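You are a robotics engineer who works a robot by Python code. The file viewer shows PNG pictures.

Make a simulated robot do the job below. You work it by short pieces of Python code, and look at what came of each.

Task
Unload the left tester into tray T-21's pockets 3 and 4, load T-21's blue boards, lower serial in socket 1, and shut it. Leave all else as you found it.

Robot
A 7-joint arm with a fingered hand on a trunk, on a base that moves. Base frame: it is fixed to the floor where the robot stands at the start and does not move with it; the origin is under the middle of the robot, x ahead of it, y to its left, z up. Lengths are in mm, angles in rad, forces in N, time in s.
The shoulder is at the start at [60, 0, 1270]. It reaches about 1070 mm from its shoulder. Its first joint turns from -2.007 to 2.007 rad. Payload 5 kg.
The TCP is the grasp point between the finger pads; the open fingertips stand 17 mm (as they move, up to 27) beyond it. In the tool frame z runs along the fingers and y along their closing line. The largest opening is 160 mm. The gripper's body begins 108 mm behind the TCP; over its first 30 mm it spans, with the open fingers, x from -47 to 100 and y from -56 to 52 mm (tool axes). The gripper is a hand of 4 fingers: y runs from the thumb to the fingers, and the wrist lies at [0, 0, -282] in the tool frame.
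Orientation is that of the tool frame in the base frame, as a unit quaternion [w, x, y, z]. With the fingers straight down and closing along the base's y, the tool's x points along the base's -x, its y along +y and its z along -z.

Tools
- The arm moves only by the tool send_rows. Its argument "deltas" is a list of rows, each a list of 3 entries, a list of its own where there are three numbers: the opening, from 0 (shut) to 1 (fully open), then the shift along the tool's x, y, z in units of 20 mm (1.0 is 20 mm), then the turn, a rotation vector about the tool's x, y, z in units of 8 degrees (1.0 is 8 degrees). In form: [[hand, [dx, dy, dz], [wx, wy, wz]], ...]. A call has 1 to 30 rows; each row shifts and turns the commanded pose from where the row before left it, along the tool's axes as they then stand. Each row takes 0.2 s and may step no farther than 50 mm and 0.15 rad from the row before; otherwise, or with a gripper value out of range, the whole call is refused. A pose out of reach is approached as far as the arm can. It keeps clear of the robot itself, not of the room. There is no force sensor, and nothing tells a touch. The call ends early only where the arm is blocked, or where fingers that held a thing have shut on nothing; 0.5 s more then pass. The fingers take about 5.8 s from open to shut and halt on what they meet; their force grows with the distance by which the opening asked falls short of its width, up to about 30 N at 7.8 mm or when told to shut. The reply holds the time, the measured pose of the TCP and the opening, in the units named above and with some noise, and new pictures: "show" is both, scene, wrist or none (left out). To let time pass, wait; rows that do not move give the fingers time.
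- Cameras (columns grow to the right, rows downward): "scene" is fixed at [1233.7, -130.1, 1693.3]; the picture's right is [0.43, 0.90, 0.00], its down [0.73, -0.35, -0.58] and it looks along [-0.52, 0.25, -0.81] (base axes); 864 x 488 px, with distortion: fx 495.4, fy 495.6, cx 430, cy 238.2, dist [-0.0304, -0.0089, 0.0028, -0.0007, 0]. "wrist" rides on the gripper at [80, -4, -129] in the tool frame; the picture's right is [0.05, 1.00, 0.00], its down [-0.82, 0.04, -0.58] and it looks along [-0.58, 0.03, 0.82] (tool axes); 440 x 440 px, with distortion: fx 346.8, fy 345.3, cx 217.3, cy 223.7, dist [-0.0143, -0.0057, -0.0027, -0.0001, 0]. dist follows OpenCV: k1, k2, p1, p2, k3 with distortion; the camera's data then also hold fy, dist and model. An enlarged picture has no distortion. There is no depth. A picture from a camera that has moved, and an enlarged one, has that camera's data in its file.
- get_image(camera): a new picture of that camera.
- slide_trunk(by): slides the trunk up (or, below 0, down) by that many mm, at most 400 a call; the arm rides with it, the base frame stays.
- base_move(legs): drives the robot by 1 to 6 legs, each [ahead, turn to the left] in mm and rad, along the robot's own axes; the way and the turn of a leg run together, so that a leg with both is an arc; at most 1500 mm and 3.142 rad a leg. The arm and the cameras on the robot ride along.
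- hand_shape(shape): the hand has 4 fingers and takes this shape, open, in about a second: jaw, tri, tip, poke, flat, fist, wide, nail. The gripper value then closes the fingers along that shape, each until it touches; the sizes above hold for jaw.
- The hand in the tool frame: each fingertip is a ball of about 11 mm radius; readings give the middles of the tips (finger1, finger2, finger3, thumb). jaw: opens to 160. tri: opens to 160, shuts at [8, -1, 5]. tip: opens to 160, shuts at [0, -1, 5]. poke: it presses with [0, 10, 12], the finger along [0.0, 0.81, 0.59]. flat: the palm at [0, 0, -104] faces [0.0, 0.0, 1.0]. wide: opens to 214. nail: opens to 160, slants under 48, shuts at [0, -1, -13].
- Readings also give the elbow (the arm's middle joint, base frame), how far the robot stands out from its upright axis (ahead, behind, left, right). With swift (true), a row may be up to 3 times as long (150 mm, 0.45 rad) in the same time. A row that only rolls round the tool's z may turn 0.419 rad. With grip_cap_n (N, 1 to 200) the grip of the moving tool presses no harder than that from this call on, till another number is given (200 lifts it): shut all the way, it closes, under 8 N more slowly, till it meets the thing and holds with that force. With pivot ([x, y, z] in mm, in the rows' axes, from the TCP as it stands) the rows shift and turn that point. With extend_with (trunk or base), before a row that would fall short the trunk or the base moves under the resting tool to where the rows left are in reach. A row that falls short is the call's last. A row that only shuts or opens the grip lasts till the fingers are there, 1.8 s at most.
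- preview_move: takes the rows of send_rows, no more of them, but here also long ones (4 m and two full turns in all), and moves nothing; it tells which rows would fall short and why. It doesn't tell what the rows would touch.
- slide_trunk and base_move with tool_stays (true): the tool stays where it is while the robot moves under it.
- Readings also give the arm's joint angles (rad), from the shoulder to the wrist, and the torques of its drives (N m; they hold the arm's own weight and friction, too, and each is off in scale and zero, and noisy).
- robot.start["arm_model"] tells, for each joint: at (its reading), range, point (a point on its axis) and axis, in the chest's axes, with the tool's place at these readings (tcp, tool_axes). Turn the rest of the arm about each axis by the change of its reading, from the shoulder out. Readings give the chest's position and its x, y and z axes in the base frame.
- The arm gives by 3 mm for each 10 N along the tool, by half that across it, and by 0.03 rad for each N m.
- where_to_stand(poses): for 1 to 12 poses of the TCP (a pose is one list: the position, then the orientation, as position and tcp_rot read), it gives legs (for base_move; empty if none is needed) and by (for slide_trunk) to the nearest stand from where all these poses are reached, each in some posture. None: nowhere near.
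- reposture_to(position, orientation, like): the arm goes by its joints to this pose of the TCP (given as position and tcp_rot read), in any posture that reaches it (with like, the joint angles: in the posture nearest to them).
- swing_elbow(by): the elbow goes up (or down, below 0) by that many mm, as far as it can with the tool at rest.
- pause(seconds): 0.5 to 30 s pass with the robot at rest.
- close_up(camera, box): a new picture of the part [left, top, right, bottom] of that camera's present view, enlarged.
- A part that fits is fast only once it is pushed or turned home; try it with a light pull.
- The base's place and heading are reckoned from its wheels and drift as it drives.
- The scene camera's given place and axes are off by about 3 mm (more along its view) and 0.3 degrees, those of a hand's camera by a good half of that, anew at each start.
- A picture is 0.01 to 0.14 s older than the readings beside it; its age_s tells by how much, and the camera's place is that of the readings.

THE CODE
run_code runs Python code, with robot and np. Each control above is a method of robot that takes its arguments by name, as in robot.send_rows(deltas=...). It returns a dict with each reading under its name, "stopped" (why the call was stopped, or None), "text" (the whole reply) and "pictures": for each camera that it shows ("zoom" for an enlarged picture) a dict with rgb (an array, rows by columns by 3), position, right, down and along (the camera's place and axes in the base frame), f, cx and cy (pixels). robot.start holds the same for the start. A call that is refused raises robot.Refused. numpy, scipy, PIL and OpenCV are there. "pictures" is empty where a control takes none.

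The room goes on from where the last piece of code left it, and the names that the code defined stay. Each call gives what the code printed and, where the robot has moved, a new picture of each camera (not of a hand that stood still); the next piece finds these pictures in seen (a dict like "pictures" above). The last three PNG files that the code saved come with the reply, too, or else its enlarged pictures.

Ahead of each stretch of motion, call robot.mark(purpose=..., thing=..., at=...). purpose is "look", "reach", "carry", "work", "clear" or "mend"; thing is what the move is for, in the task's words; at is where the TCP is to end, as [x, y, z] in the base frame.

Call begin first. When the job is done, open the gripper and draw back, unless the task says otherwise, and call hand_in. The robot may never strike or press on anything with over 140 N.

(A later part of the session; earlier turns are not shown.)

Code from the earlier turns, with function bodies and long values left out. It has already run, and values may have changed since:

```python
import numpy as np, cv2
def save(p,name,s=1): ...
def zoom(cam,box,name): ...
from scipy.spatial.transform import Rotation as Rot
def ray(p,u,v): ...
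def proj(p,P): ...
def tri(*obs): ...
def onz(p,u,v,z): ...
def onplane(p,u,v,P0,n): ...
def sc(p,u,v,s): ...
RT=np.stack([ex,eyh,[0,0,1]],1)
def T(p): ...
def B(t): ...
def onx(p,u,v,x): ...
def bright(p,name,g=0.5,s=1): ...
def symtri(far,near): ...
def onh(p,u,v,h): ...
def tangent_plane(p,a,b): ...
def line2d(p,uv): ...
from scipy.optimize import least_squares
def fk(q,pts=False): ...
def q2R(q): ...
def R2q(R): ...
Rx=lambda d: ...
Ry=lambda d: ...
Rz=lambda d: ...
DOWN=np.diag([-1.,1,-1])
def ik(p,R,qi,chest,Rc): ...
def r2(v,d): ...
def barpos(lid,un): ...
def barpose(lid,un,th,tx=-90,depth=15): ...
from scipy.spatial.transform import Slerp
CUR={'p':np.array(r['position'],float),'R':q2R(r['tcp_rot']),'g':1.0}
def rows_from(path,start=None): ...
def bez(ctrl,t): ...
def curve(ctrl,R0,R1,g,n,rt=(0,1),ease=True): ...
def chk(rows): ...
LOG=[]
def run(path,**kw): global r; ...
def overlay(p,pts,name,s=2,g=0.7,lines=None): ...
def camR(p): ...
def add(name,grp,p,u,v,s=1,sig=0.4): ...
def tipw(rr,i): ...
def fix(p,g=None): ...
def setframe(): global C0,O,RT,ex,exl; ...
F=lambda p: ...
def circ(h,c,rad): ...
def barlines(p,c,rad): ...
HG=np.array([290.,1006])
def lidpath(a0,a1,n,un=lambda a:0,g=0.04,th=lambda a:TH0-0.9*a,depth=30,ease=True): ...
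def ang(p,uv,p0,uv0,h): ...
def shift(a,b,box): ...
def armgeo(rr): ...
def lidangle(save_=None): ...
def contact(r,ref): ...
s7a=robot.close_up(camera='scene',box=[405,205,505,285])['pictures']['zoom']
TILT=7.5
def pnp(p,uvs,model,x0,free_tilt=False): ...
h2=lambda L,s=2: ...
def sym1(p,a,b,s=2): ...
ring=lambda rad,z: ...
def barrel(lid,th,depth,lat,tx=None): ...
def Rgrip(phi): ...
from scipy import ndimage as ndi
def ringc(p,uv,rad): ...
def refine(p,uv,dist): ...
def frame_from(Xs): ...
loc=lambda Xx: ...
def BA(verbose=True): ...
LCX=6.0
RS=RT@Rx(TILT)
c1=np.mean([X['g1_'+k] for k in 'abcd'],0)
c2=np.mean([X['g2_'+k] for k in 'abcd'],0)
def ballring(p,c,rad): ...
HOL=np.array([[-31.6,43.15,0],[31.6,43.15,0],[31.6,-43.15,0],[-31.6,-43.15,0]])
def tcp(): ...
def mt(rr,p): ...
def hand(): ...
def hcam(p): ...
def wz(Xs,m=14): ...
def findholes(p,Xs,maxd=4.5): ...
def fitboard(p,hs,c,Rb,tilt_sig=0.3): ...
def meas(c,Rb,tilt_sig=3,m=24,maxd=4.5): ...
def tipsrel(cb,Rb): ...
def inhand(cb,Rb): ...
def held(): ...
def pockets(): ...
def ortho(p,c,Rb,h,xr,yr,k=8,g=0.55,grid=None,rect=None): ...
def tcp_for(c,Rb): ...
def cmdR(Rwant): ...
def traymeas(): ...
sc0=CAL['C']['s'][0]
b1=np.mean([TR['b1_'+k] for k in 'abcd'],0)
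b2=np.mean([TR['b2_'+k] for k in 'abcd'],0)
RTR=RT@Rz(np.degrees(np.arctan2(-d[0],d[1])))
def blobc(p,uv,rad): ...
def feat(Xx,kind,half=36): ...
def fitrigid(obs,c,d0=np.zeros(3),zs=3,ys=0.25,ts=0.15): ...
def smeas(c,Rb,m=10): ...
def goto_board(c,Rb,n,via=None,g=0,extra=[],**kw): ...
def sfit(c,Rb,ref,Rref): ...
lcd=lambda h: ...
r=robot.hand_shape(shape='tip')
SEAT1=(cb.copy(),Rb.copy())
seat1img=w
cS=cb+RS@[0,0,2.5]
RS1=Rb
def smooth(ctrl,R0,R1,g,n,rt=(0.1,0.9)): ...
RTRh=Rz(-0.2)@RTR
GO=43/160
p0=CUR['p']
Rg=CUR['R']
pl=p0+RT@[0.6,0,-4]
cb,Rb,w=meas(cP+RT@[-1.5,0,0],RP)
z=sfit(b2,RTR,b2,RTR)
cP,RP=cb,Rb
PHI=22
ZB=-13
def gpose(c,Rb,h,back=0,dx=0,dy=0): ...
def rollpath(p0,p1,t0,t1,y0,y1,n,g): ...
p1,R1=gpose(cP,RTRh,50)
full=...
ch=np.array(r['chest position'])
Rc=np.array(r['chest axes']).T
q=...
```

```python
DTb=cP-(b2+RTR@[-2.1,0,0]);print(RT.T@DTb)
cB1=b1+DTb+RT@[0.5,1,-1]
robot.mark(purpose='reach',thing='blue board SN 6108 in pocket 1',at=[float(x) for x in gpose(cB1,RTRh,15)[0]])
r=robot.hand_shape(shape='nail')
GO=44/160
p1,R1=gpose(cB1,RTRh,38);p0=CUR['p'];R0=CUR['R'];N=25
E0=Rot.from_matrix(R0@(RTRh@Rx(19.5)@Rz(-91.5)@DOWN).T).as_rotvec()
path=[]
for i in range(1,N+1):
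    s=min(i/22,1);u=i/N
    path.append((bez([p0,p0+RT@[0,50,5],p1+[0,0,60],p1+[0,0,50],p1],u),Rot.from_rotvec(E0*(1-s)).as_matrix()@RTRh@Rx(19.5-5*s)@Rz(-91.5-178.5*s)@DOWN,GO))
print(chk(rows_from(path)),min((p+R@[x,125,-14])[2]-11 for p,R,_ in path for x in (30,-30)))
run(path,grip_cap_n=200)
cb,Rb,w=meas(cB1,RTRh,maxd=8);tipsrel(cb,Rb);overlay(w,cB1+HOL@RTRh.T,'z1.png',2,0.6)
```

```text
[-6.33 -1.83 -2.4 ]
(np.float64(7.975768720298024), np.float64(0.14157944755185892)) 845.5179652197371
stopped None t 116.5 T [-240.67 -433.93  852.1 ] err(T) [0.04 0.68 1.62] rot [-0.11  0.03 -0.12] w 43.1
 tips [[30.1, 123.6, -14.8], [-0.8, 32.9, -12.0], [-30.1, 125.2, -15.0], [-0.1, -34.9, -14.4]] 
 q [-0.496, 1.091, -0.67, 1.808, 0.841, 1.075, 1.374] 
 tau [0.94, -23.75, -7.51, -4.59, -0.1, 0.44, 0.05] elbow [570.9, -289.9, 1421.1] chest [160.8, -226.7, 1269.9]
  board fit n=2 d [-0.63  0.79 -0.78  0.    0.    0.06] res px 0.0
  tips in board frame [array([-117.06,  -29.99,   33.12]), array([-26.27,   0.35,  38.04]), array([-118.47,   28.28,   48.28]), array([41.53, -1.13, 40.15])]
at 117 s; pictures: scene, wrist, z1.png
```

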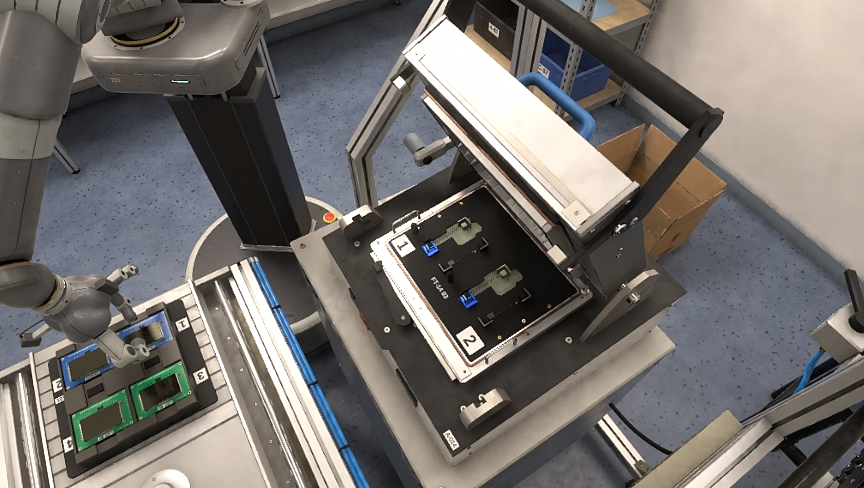

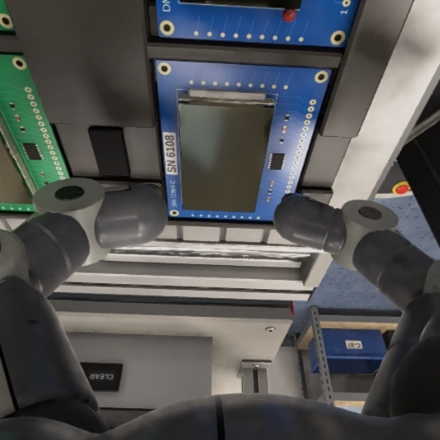

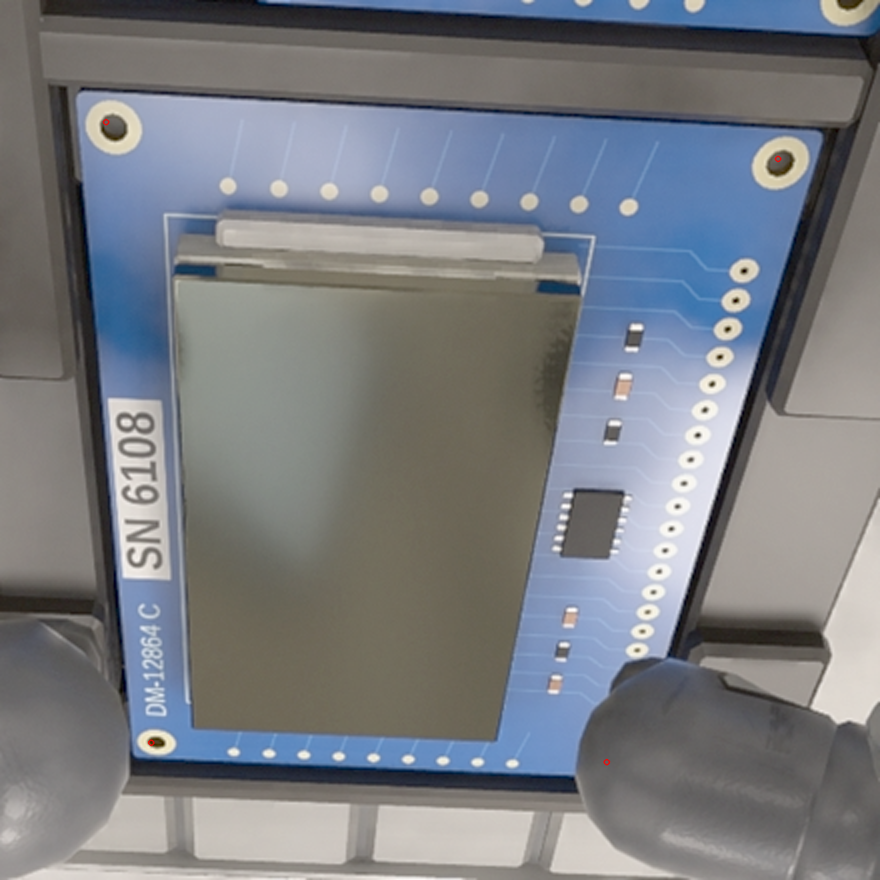

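```python
def patchblob(p,Xx,Rb,rad,win,k=12,ch=0):
    xs=(np.arange(int(2*win*k))+.5)/k-win;XX,YY=np.meshgrid(xs,xs)
    Pw=Xx+np.stack([XX,YY,XX*0],-1).reshape(-1,3)@Rb.T-p['position'];z=Pw@p['along']
    u=(Pw@p['right'])/z*p['f']+p['cx'];v=(Pw@p['down'])/z*p['f']+p['cy']
    a=cv2.remap(p['rgb'][...,ch].astype(np.float32),u.reshape(XX.shape).astype(np.float32),v.reshape(XX.shape).astype(np.float32),cv2.INTER_CUBIC)
    c=[]
    for th in np.linspace(a.min(),a.max(),14)[2:-1]:
        lab,n=ndi.label(a>th)
        for i,sl in enumerate(ndi.find_objects(lab)):
            if min(sl[0].stop-sl[0].start,sl[1].stop-sl[1].start)<1.5*rad*k or max(sl[0].stop-sl[0].start,sl[1].stop-sl[1].start)>2.5*rad*k: continue
            m=ndi.binary_fill_holes(lab==i+1);yy,xx=np.nonzero(m);ev=np.linalg.eigvalsh(np.cov(xx,yy))
            if ev[0]/ev[1]>0.7 and m.sum()/(4*np.pi*np.sqrt(ev.prod()))>0.985: c.append([(xx.mean()+.5)/k-win,(yy.mean()+.5)/k-win])
    if not c: return None
    c=np.array(c);b=c[np.argmin(np.linalg.norm(c,axis=1))];c=np.median(c[np.linalg.norm(c-b,axis=1)<0.5],0)
    return Xx+Rb@[c[0],c[1],0]
PADS=[]
for y in (44.3,-38.2):
    for i in range(9):
        Xx=patchblob(seat1img,SEAT1[0]+SEAT1[1]@[-18.0+4.86*i,y,0],SEAT1[1],0.85,2.3)
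        if Xx is not None: PADS.append(SEAT1[1].T@(Xx-SEAT1[0]))
PADS=np.array(PADS);print(len(PADS),PADS[[0,-1]])
def fitpts(p,M,uv,c,Rb,tilt_sig):
    def pose(x): return c+Rb@x[:3],Rb@Rot.from_rotvec(np.radians(x[3:])).as_matrix()
    def f(x):
        cc,RR=pose(x);return np.r_[(proj(p,cc+M@RR.T)-uv).ravel()/0.15,x[3:5]/tilt_sig]
    s=least_squares(f,np.zeros(6),loss='soft_l1',f_scale=2);return (*pose(s.x),np.abs(s.fun[:-2]).max()*.15)
def measw(w,c,Rb,tilt_sig=5,win=8):
    cc,RR=c,Rb
    for it in range(2):
        M=[];uv=[]
        for m,rad,wn in [(h,2.55,win if it==0 else 4.5) for h in HOL]+([(h,0.85,2.3) for h in PADS] if it else []):
            Xx=patchblob(w,cc+RR@m,RR,rad,wn)
            if Xx is not None: M.append(m);uv.append(proj(w,Xx)[0])
        cc,RR,e=fitpts(w,np.array(M),np.array(uv),c,Rb,tilt_sig)
    print('  board n=%d d'%len(M),Rb.T@(cc-c),np.degrees(Rot.from_matrix(Rb.T@RR).as_rotvec()),'res',round(e,2));return cc,RR
def meas(c,Rb,tilt_sig=5,m=22,win=8):
    w=wz(c+HOL@Rb.T,m);return (*measw(w,c,Rb,tilt_sig,win),w)
cb,Rb,w=meas(cb,Rb);tipsrel(cb,Rb);cP,RP=cb,Rb
def simpath(q,poses,n=6):
    p,R=fk(q);p=ch+Rc@p;R=Rc@R;out=[]
    for p2,R2 in poses:
        sl=Slerp([0,1],Rot.from_matrix([R,R2]))
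        for i in range(1,n+1): q,e=ik(p+(p2-p)*i/n,sl(i/n).as_matrix(),q,ch,Rc)
        p,R=p2,R2;out.append((q,e))
    return out
# check the model on a past move
la=[l for l in LOG if abs(l['time_s']-92.6)<.05][0];lb=[l for l in LOG if abs(l['time_s']-98.9)<.05][0]
print(simpath(np.array(la['joint angles']),[(B([-80,-150,1040]),q2R(la['tcp_rot'])),(np.array(lb['position']),q2R(lb['tcp_rot']))])[-1],lb['joint angles'])
LID=70.5
def lidpt(x,y,z): return np.array([x,*(HG+r2(np.array([y,z])-HG,LID-73.3))])
OB=[lidpt(-204,88,1215),lidpt(-170,100,1230),lidpt(-191,131.6,1272),lidpt(-200,135,1250)]+[lidpt(x,132,1224) for x in range(-144,145,12)]+[lidpt(x,131.6,1272) for x in range(-180,181,20)]
def clear(q):
    o=fk(q,True)[2];a,b=T(ch+Rc@o[3]),T(ch+Rc@o[5]);d=[np.linalg.norm(a+(b-a)*np.clip((x-a)@(b-a)/((b-a)@(b-a)),0,1)-x) for x in OB];i=int(np.argmin(d));return a,round(d[i]),OB[i]
qn=np.array(r['joint angles']);pt,Rt=tcp()
for q3 in (-0.67,-0.3,0,0.2):
    q,e=ik(pt,Rt,qn+np.array([.75,0,1,0,-1,0,.5])*(q3-qn[2]),ch,Rc);print('start',q,T(ch+Rc@fk(q,True)[2][3]))
    for cc in (c2,c1):
        q2,e=simpath(q,[gpose(B([-80,-200,1020]),RS,13),gpose(cc,RS,13,back=100),gpose(cc,RS,14)])[-1];print('   ',q2,round(e,1),clear(q2))
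```

```text
18 [[-18.1   44.46  -0.  ]
 [ 20.95 -38.04  -0.  ]]
  board n=21 d [-0.01  0.05 -0.03] [-0.03 -0.02 -0.02] res 0.18
  tips in board frame [array([-117.03,  -30.09,   33.19]), array([-26.24,   0.28,  38.08]), array([-118.46,   28.16,   48.37]), array([41.55, -1.19, 40.17])]
(array([ 0.01,  1.14,  0.07,  1.31, -0.01,  1.09, -1.07]), np.float64(0.0056534422895902076)) [0.005, 1.141, 0.058, 1.311, 0.003, 1.094, -1.082]
start [-0.5   1.09 -0.67  1.81  0.84  1.08  1.37] [-304.56 -251.24 1422.09]
    [-1.09  1.46 -0.69  0.57  0.71  1.46  2.69] 0.0 (array([-299.68,  -29.11, 1282.92]), 89, array([  72.  ,  121.54, 1216.02]))
    [-1.37  1.12 -0.64  1.39  0.91  1.16  2.44] 0.0 (array([-375.45,   44.92, 1410.61]), 63, array([-170.  ,   89.28, 1220.45]))
start [-0.26  0.97 -0.37  1.81  0.6   0.85  1.62] [-342.24 -316.27 1457.71]
    [-1.01  1.41 -0.36  0.57  0.41  1.37  2.78] 0.0 (array([-292.71,  -47.8 , 1294.36]), 89, array([  72.  ,  121.54, 1216.02]))
    [-1.15  1.02 -0.29  1.39  0.64  0.94  2.64] 0.0 (array([-349.62,  -14.84, 1438.59]), 83, array([-170.  ,   89.28, 1220.45]))
start [-0.05  0.93 -0.1   1.81  0.32  0.72  1.88] [-377.88 -368.07 1469.93]
    [-0.94  1.39 -0.09  0.57  0.15  1.31  2.87] 0.0 (array([-286.8 ,  -65.66, 1298.66]), 89, array([  72.  ,  121.54, 1216.02]))
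    [-0.97  1.   -0.01  1.39  0.37  0.82  2.84] 0.0 (array([-330.93,  -63.18, 1445.17]), 89, array([ -48.  ,  121.54, 1216.02]))
start [0.09 0.92 0.06 1.81 0.1  0.67 2.06] [-401.07 -398.47 1470.59]
    [-0.89  1.39  0.08  0.57 -0.04  1.29  2.93] 0.0 (array([-283.18,  -77.56, 1298.7 ]), 89, array([  72.  ,  121.54, 1216.02]))
    [-0.87  1.01  0.16  1.39  0.18  0.77  2.98] 0.0 (array([-320.48,  -92.33, 1443.22]), 89, array([ -48.  ,  121.54, 1216.02]))
at 117 s; pictures: 228_zoom.png
```

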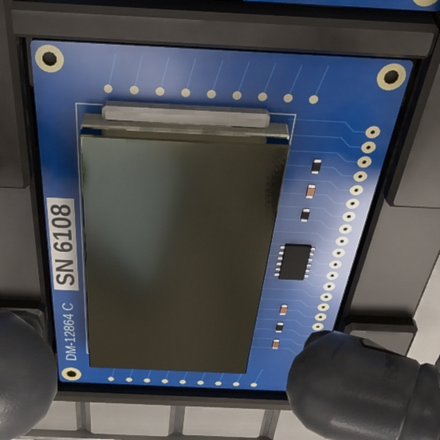

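```python
r=robot.swing_elbow(by=38);print(r['joint angles'],r['elbow'],RT.T@(np.array(r['position'])-CUR['p']),r['stopped'])
cb,Rb,w=meas(cP,RP);tipsrel(cb,Rb);cP,RP=cb,Rb
pg,Rg=gpose(cP,RP,13.6,dx=-0.2,dy=0.5);Rg=cmdR(Rg)
run(curve([CUR['p'],pg+[0,0,12],pg],CUR['R'],Rg,GO,5,rt=(0,.6)))
cb,Rb,w=meas(cP,RP);tipsrel(cb,Rb);overlay(w,[],'z1.png',2,0.6)
```

```text
[-0.29, 0.984, -0.403, 1.808, 0.635, 0.869, 1.585] [541.6, -346.7, 1455.3] [ 1.77  0.8  -0.08] None
  board n=21 d [-0.38  0.39  0.08] [ 0.06  0.04 -0.04] res 0.15
  tips in board frame [array([-116.66,  -30.53,   33.06]), array([-25.89,  -0.09,  37.98]), array([-118.13,   27.75,   48.18]), array([41.9 , -1.51, 40.12])]
stopped None t 119.2 T [-240.37 -433.96  825.4 ] err(T) [ 1.55 -1.09  0.06] rot [-0.01 -0.21 -0.19] w 42.8
 tips [[30.1, 123.6, -14.8], [-0.8, 32.9, -12.0], [-30.1, 125.2, -15.0], [-0.1, -34.9, -14.4]] 
 q [-0.267, 1.038, -0.377, 1.785, 0.677, 0.836, 1.564] 
 tau [-0.47, -25.54, -3.99, -5.16, 0.19, 0.25, 0.03] elbow [550.2, -355.9, 1434.8] chest [160.7, -226.9, 1269.9]
  board n=22 d [-0.36 -0.38  1.02] [-0.11 -0.16 -0.02] res 0.13
  tips in board frame [array([-117.47,  -28.63,    6.47]), array([-26.76,   1.9 ,  11.74]), array([-119.05,   29.55,   21.94]), array([41.04,  0.55, 13.99])]
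at 119 s; pictures: scene, wrist, z1.png
```

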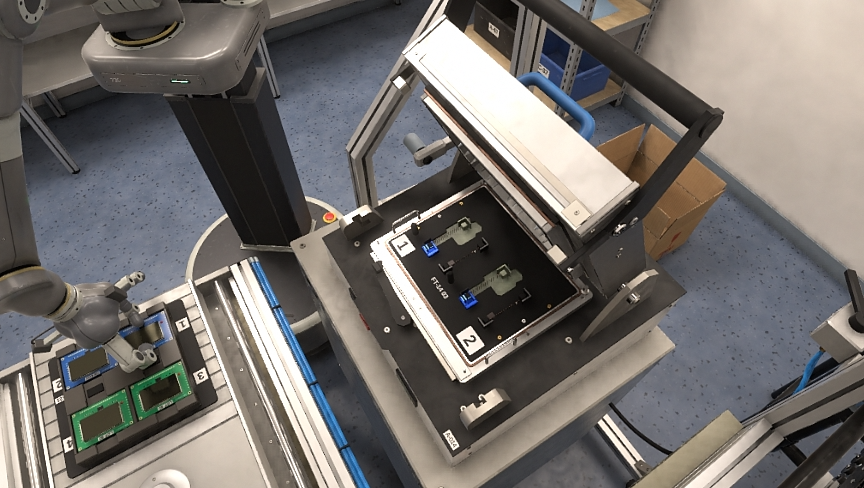

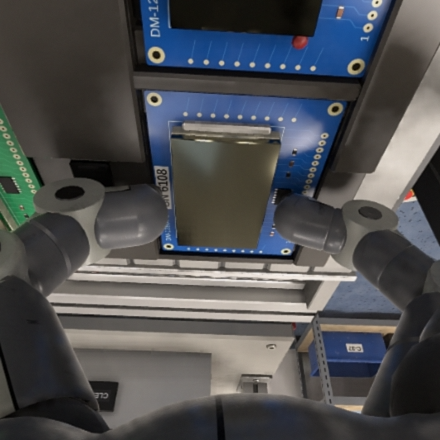

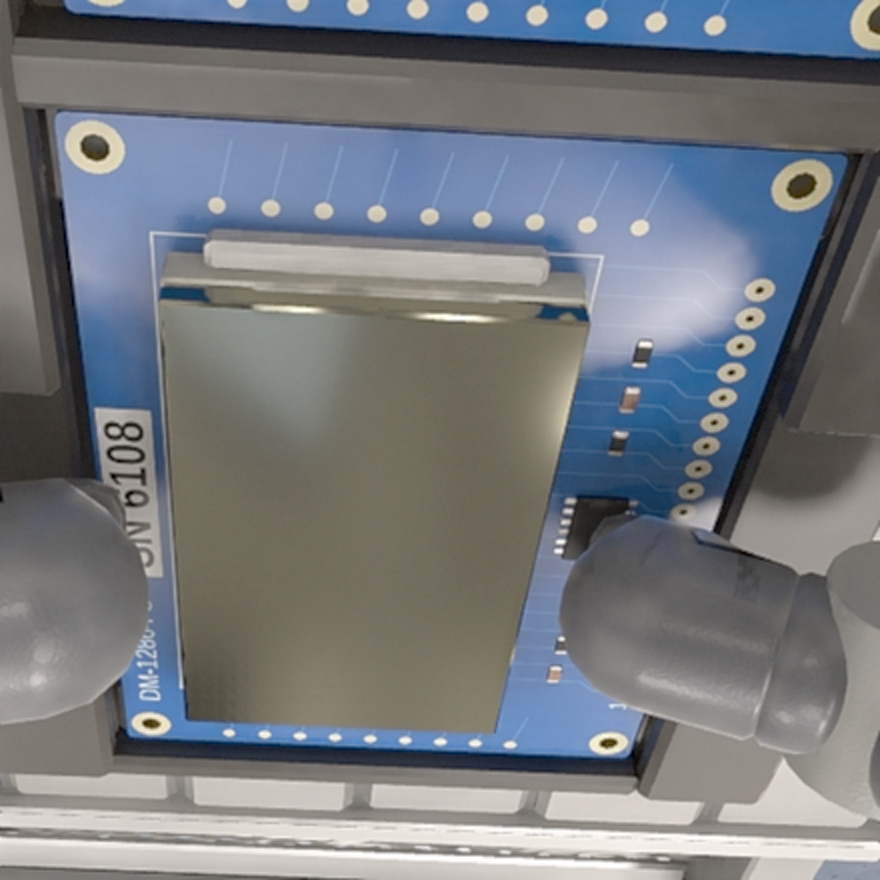

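```python
p0=CUR['p'];Rg=CUR['R'];GH=29/160
run([(p0,Rg,GH),(p0,Rg,GH)],grip_cap_n=200)
cb,Rb,w=meas(cb,Rb);tipsrel(cb,Rb);IH=inhand(cb,Rb);overlay(w,[],'z1.png',2,0.6);cP,RP=cb,Rb
```

```text
stopped None t 120.5 T [-240.84 -431.7   826.2 ] err(T) [1.08 1.17 0.86] rot [-0.09 -0.13 -0.18] w 32.5
 tips [[30.1, 117.1, -9.5], [-0.1, 26.5, -11.6], [-30.1, 116.5, -8.2], [0.1, -28.5, -13.5]] 
 q [-0.271, 1.037, -0.379, 1.785, 0.674, 0.838, 1.566] 
 tau [0.02, -24.2, -3.54, -5.25, -0.03, 0.41, -0.02] elbow [552.0, -354.5, 1436.5] chest [160.6, -226.7, 1269.9]
  board n=22 d [ 0.18 -0.09 -0.66] [-0.03  0.04  0.06] res 0.11
  tips in board frame [array([-111.17,  -27.09,    2.14]), array([-20.53,   1.43,  11.87]), array([-110.48,   31.47,   16.11]), array([34.47,  0.66, 13.7 ])]
at 120 s; pictures: scene, wrist, z1.png
```

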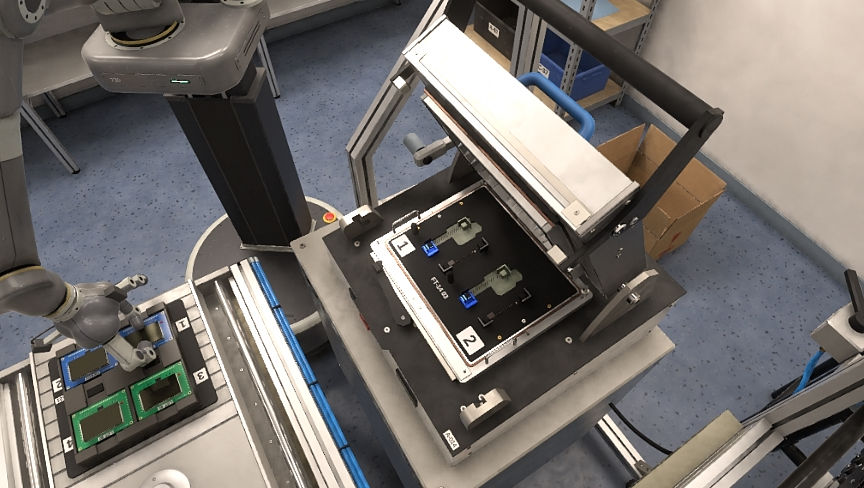

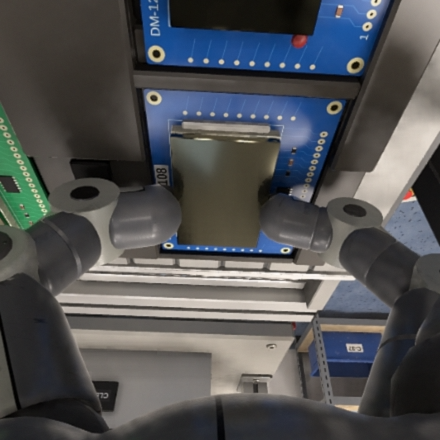

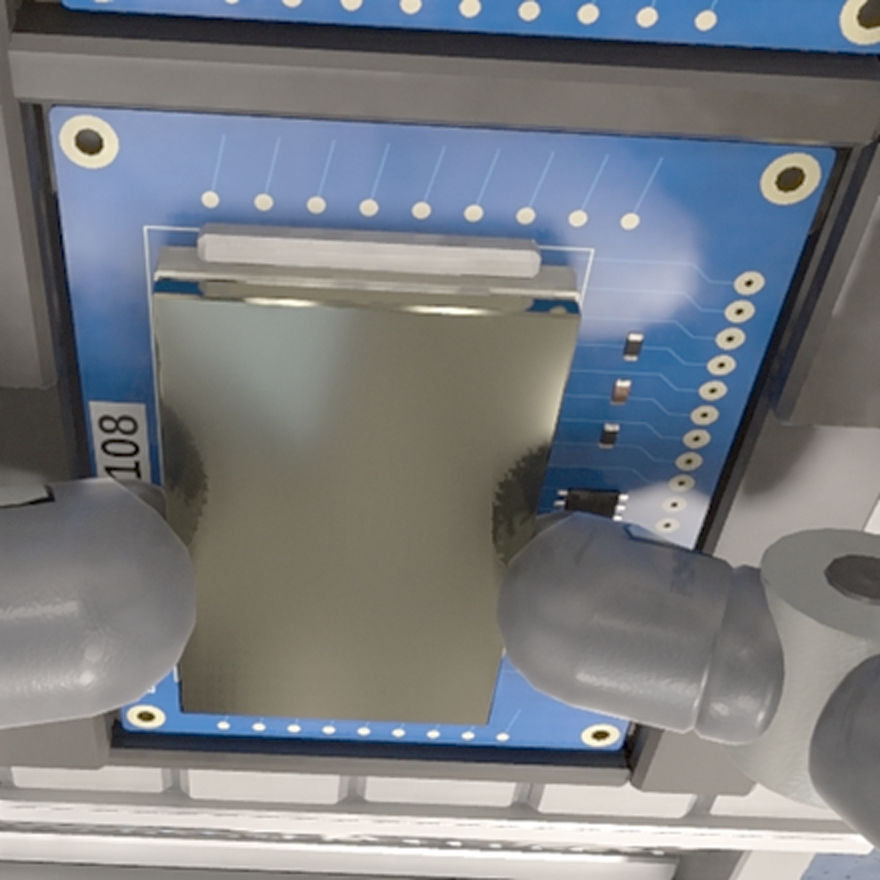

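```python
robot.mark(purpose='carry',thing='blue board SN 6108 to socket 2',at=[float(x) for x in gpose(c2,RS,14)[0]])
run([(p0+[0,0,h],Rg,GH) for h in (1.5,4,7,10,13)])
cb,Rb,w=meas(*held(),tilt_sig=10);tipsrel(cb,Rb);IH=inhand(cb,Rb);overlay(w,[],'z1.png',1.6,0.6)
print(RT.T@(cb-cP),np.degrees(Rot.from_matrix(RP.T@Rb).as_rotvec()))
```

```text
stopped None t 122.0 T [-239.94 -433.71  838.8 ] err(T) [ 1.98 -0.83  0.46] rot [-0.09 -0.13 -0.18] w 31.0
 tips [[30.3, 102.1, 0.7], [0.1, 26.9, -10.8], [-30.1, 106.0, -0.6], [0.0, -27.8, -14.4]] 
 q [-0.278, 1.012, -0.389, 1.796, 0.658, 0.855, 1.573] 
 tau [-0.03, -24.86, -3.5, -5.41, -0.11, 0.59, -0.01] elbow [547.4, -352.7, 1445.7] chest [160.9, -226.9, 1269.9]
  board n=22 d [-0.41  0.29 -1.48] [ 0.2  -1.59 -0.36] res 0.18
  tips in board frame [array([-95.73, -25.64,  -3.55]), array([-20.17,   1.07,  13.08]), array([-99.45,  32.5 ,  12.88]), array([34.6 ,  0.52, 15.12])]
[-0.4   0.28 11.52] [ 0.2  -1.59 -0.36]
at 122 s; pictures: scene, wrist, z1.png
```

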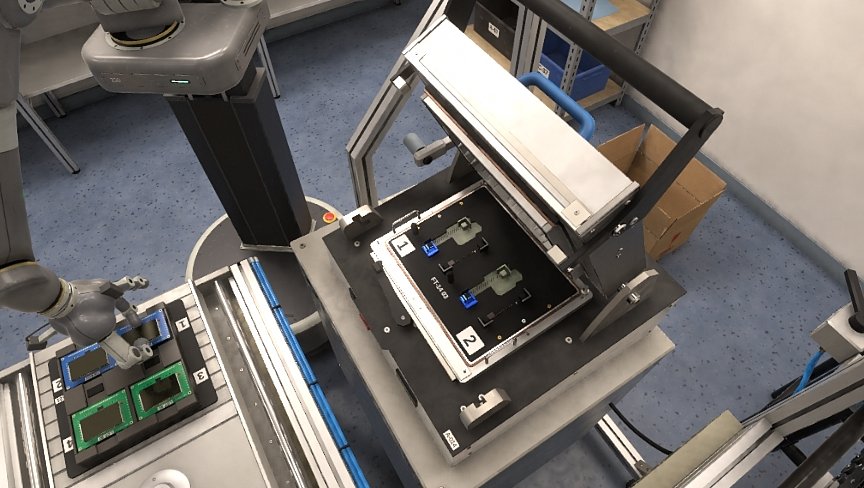

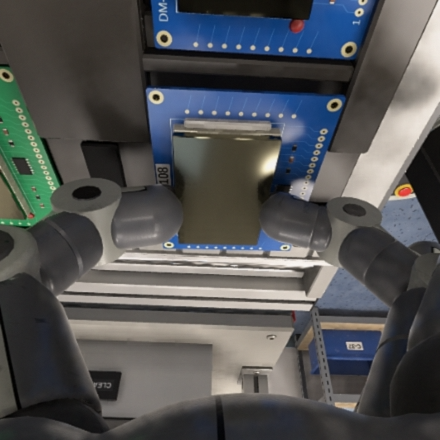

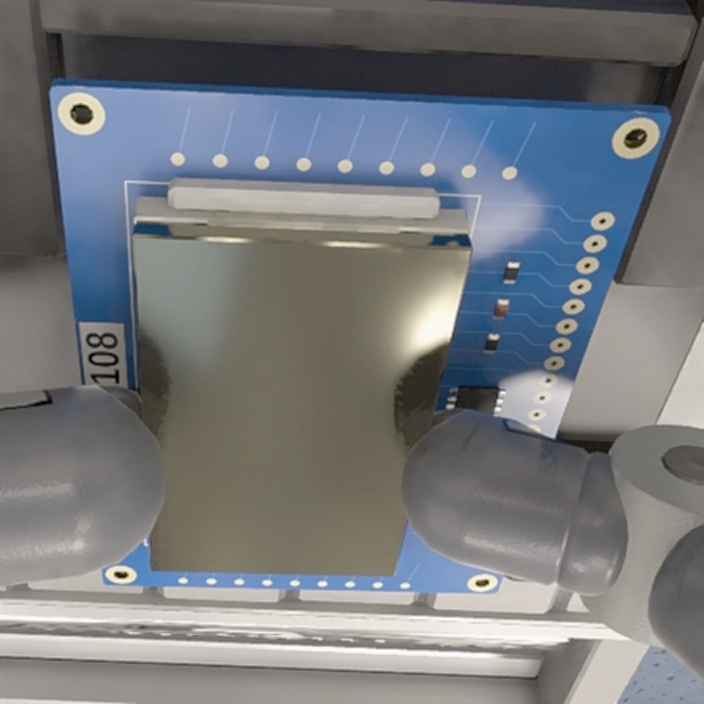

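```python
p0=CUR['p'];GH=0
run([(p0+[0,0,h],Rg,GH) for h in (0.7,1.7,3,4)],grip_cap_n=4)
cb,Rb,w=meas(*held(),tilt_sig=10);tipsrel(cb,Rb);IH=inhand(cb,Rb)
se1=fix(robot.close_up(camera='scene',box=[380,195,530,300])['pictures']['zoom'])
uvs=[c2+RS@[-96,-25,-11],c2+RS@[-89,-24,-11],c1+RS@[-96,-25,-11],c1+RS@[-89,-24,-11]]
overlay(se1,uvs,'z1.png',2,0.55)
print('handle',[RS.T@(tri(sc(fix(s7a),*a,2),(fix(dict(seen_w9,grp=None)),*b))[0]-c1) for a,b in ()] if False else '')
for nm,uv in (('foot1',(128,341)),('foot2',(431,170))): print(nm,RS.T@(onplane(*sc(fix(s7a),*uv,2),c1-RS[:,2]*13,RS[:,2])-c1))
x_=(RS.T@(onplane(*sc(fix(s7a),128,341,2),c1-RS[:,2]*13,RS[:,2])-c1))[0]
print('top',RS.T@(onplane(*sc(fix(s7a),260,145,2),c1+RS[:,0]*x_,RS[:,0])-c1),'pin',RS.T@(onplane(*sc(fix(s7a),358,235,2),c1+RS[:,2]*19.7,RS[:,2])-c1))
```

```text
stopped None t 123.2 T [-240.27 -432.97  841.7 ] err(T) [ 1.65 -0.1  -0.64] rot [-0.09 -0.13 -0.18] w 31.2
 tips [[29.6, 102.8, 1.0], [0.4, 25.4, -10.9], [-29.4, 103.1, 0.7], [-0.3, -28.6, -14.1]] 
 q [-0.281, 1.002, -0.393, 1.803, 0.653, 0.857, 1.573] 
 tau [-0.86, -25.18, -3.81, -4.91, -0.04, 0.48, 0.0] elbow [546.2, -348.9, 1444.7] chest [160.9, -226.7, 1269.9]
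  board n=22 d [ 0.1   0.03 -0.15] [ 0.02 -0.17 -0.04] res 0.15
  tips in board frame [array([-96.53, -24.99,  -3.21]), array([-18.74,   0.73,  13.27]), array([-96.68,  32.07,  11.79]), array([35.34,  0.89, 14.93])]
handle 
foot1 [-97.98 -80.07 -13.  ]
foot2 [-97.21 -22.48 -13.  ]
top [-97.98 -49.51  17.43] pin [-72.56 -45.97  19.7 ]
at 123 s; pictures: scene, wrist, z1.png
```

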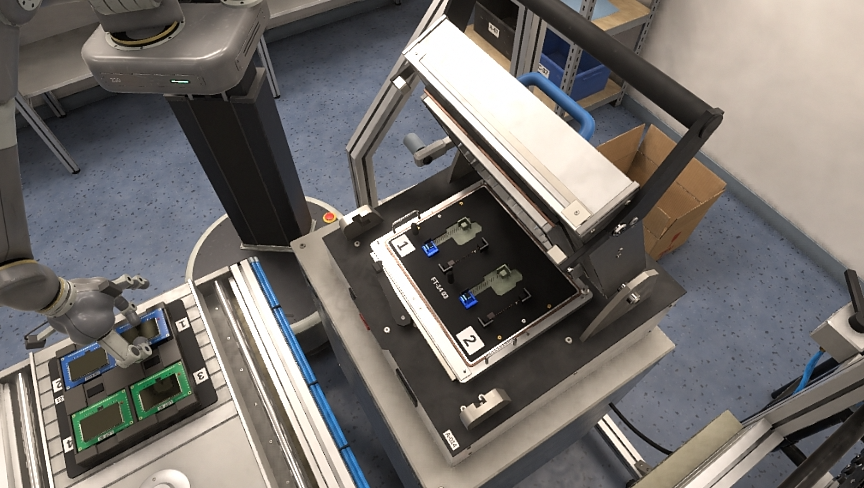

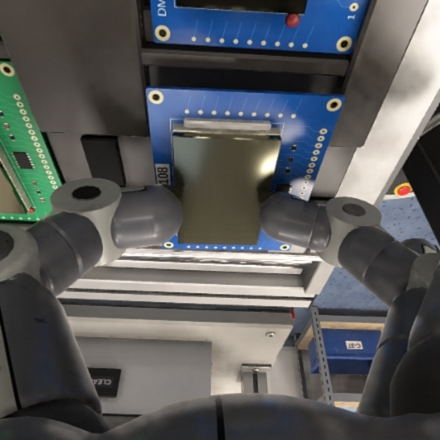

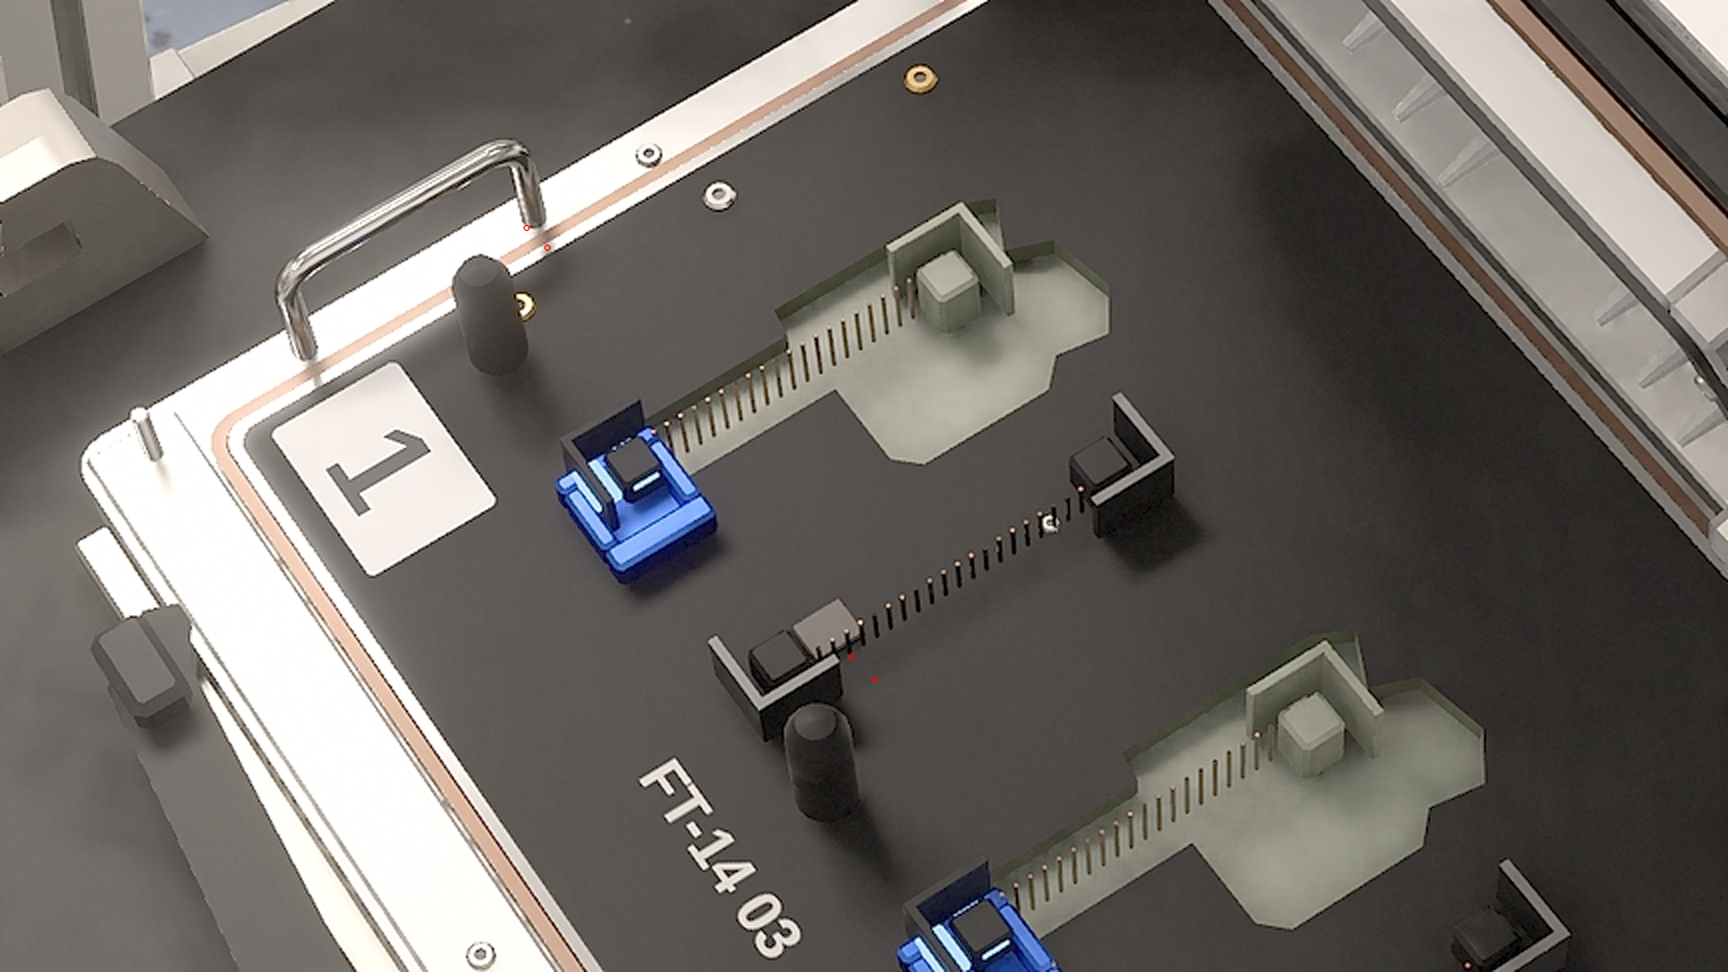

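```python
RSh=RT@Rz(-0.2)@Rx(TILT);D2=RS@[-2.5,0,0]
ph,Rh=tcp_for(c2+D2+RS@[0,-6,24],RSh);p0=CUR['p']
path=smooth([p0,p0+[0,0,170],B([-20,-260,1060]),ph+RT@[0,-130,70],ph],CUR['R'],cmdR(Rh),0,30);print(chk(rows_from(path)))
q=np.array(r['joint angles'])
for i,(p,R,g) in enumerate(path):
    q,e=ik(p,R,q,ch,Rc)
    if i>10 and i%3==2: print(T(p),q,clear(q)[1:])
pv=robot.preview_move(deltas=rows_from(path))['text'];print(pv)
if 'every row is in reach' in pv:
    run(path)
    cb,Rb,w=meas(*held(),tilt_sig=10);tipsrel(cb,Rb);IH=inhand(cb,Rb)
    wf=hcam(robot.close_up(camera='wrist',box=[70,0,400,330])['pictures']['zoom'])
    save(ortho(wf,c2+D2,RSh,3,(-70,70),(-70,60),7,rect=[(0,0,38.5,49.8)]),'z2.png')
    z=sfit(cb-D2,Rb,c2,RS);overlay(z,[],'z1.png',1.2,0.6)
```

```text
(np.float64(36.63057784178347), np.float64(0.008022081591669231))
[-111.78 -295.66 1004.92] [-0.63  0.77 -0.48  1.68  0.4   1.2   1.97] (414, array([-204.  ,   78.03, 1204.88]))
[ -49.64 -207.67 1018.14] [-0.75  0.83 -0.46  1.52  0.4   1.27  2.14] (361, array([-204.  ,   78.03, 1204.88]))
[   3.71 -113.14 1015.89] [-0.85  0.94 -0.44  1.31  0.41  1.33  2.3 ] (299, array([-170.  ,   89.28, 1220.45]))
[  42.8   -21.72 1002.02] [-0.92  1.07 -0.42  1.08  0.42  1.38  2.45] (236, array([-170.  ,   89.28, 1220.45]))
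[ 65.6   56.41 981.26] [-0.97  1.21 -0.41  0.85  0.43  1.43  2.58] (169, array([  80.  ,  118.8 , 1263.94]))
[ 74.25 111.32 960.21] [-1.    1.33 -0.42  0.65  0.42  1.46  2.7 ] (116, array([  84.  ,  121.54, 1216.02]))
[ 75.33 135.27 948.43] [-1.01  1.4  -0.42  0.54  0.42  1.47  2.75] (92, array([  84.  ,  121.54, 1216.02]))
every row is in reach
fingertips at the last pose, as now bent (base frame): [[811.0, 98.0, 939.0], [885.0, 130.0, 960.0], [805.0, 153.0, 962.0], [940.0, 134.0, 961.0]]
stopped None t 129.7 T [ 77.58 133.77 948.8 ] err(T) [ 2.26 -1.5   0.37] rot [-0.13 -0.12 -0.  ] w 31.8
 tips [[30.5, 105.3, -1.3], [-0.2, 25.4, -11.9], [-30.2, 106.1, -1.2], [-0.1, -29.4, -13.2]] 
 q [-1.0, 1.415, -0.422, 0.506, 0.41, 1.487, 2.756] 
 tau [-0.09, -34.38, -0.75, -10.45, 1.04, 0.41, 0.09] elbow [563.7, -91.7, 1295.0] chest [161.0, -226.5, 1269.9]
  board n=22 d [ 0.56 -0.08  0.46] [0.49 1.84 0.41] res 0.15
  tips in board frame [array([-99.61, -25.68,  -4.57]), array([-19.7 ,   1.4 ,  13.29]), array([-100.33,   33.26,    9.96]), array([35.1 ,  0.88, 14.65])]
  scene hole offsets [1, 2] [[0.68, -1.39], [0.94, -1.46]] -> board-ref [ 1.4  -7.53 24.43]
at 130 s; pictures: scene, wrist, z2.png, z1.png
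```

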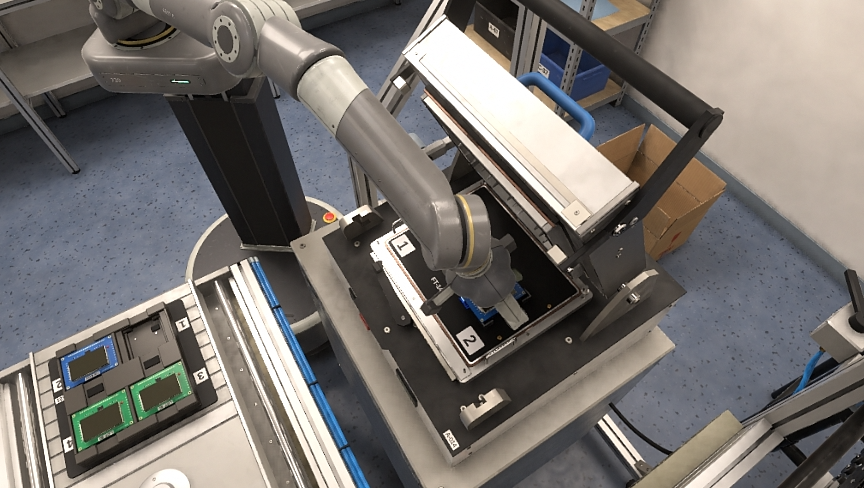

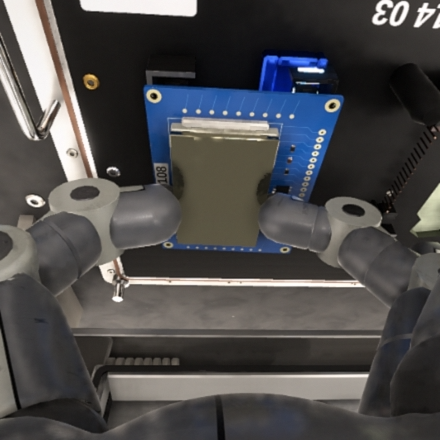

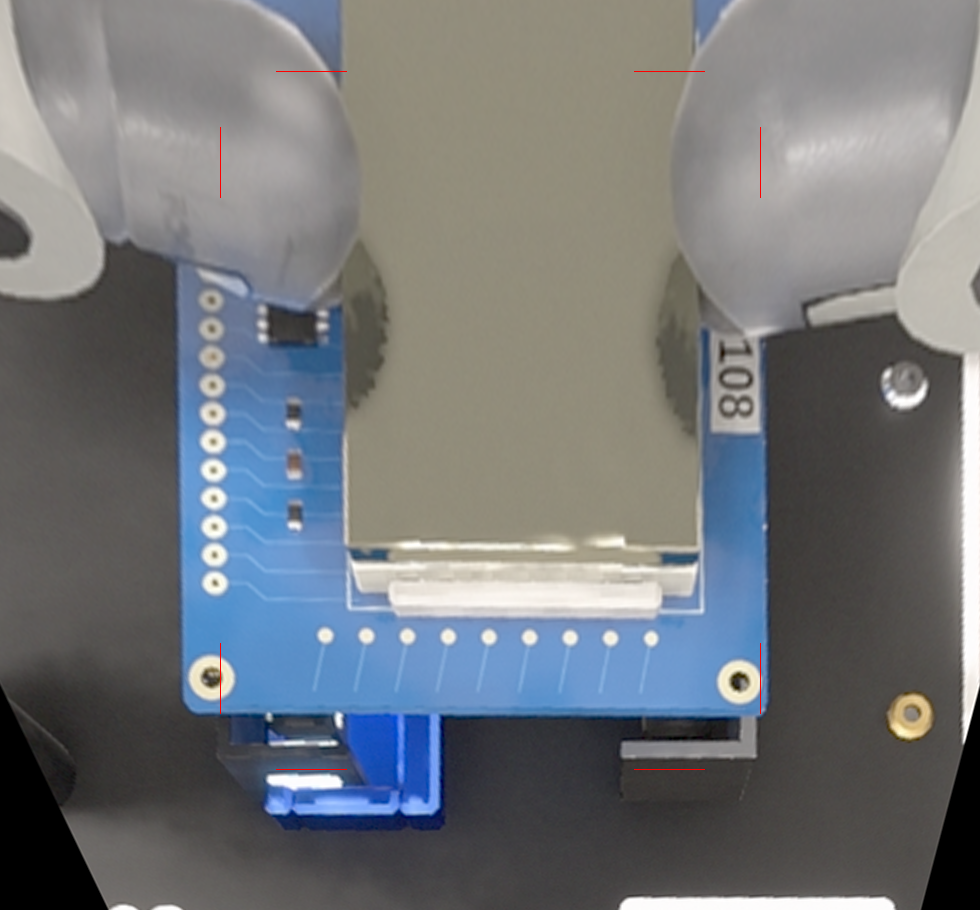

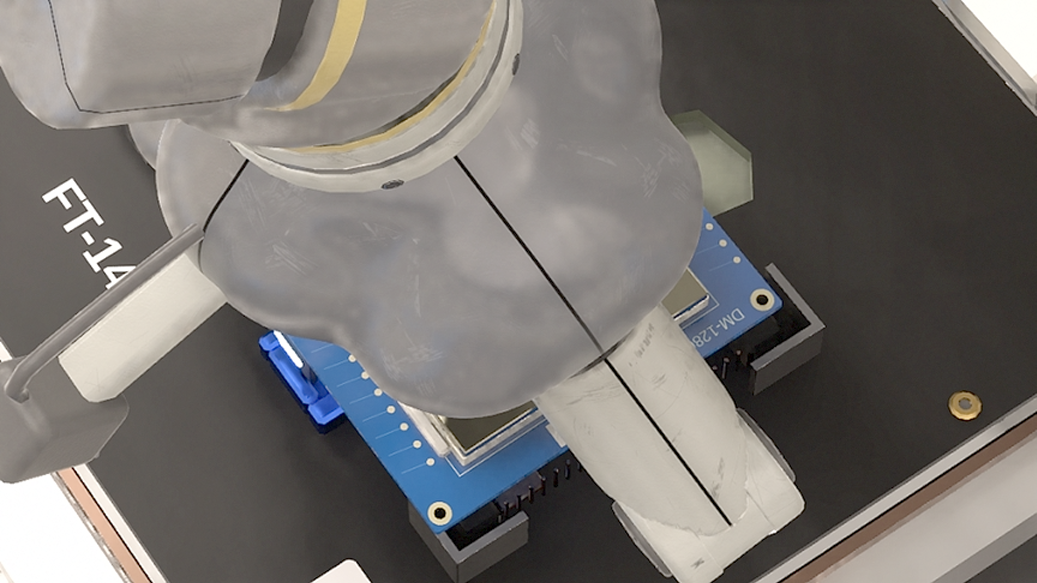

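```python
D2=D2+RS@[-0.3,1.1,1.5]
goto_board(c2+D2+RS@[0,0,8],RSh,5,via=RS[:,2]*8)
def socklook(c,D):
    global IH,cb,Rb
    cb,Rb,w=meas(*held(),tilt_sig=10);tipsrel(cb,Rb);IH=inhand(cb,Rb)
    print('  hand-frame rel',RSh.T@(cb-c-D),np.degrees(Rot.from_matrix(RSh.T@Rb).as_rotvec()),'cam',RSh.T@(w['position']-c-D),'scene dir',(lambda v:v/v[2])(RS.T@(sc0-c)))
    wf=hcam(robot.close_up(camera='wrist',box=[115,30,365,280])['pictures']['zoom'])
    save(ortho(wf,c+D,RSh,3,(-50,50),(-60,60),9,g=0.45,rect=[(0,0,38.5,49.8)]),'z2.png')
    z=sfit(cb-D,Rb,c,RS);overlay(z,[],'z1.png',1.2,0.6)
socklook(c2,D2)
```

```text
stopped None t 131.0 T [ 78.84 141.98 934.5 ] err(T) [ 4.4  -2.31 -0.19] rot [-0.11  0.03 -0.14] w 31.8
 tips [[30.4, 107.2, -1.8], [-0.2, 25.4, -11.9], [-30.2, 106.1, -1.2], [-0.1, -29.4, -13.2]] 
 q [-1.031, 1.396, -0.415, 0.581, 0.443, 1.386, 2.78] 
 tau [-0.14, -34.62, -2.21, -10.22, 0.65, 0.34, 0.0] elbow [557.5, -79.1, 1298.9] chest [161.1, -226.6, 1269.9]
  board n=22 d [ 0.02 -0.01  0.04] [0.02 0.05 0.01] res 0.2
  tips in board frame [array([-101.54,  -25.68,   -4.18]), array([-19.73,   1.41,  13.24]), array([-100.35,   33.28,    9.83]), array([35.06,  0.89, 14.64])]
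  hand-frame rel [0.01 0.01 8.05] [ 0.03  0.18 -0.15] cam [  10.57 -106.93  120.85] scene dir [ 0.37 -0.27  1.  ]
  scene hole offsets [1, 2] [[0.1, -0.42], [0.36, -0.66]] -> board-ref [ 0.24 -0.54  8.05]
at 131 s; pictures: scene, wrist, z2.png, z1.png
```

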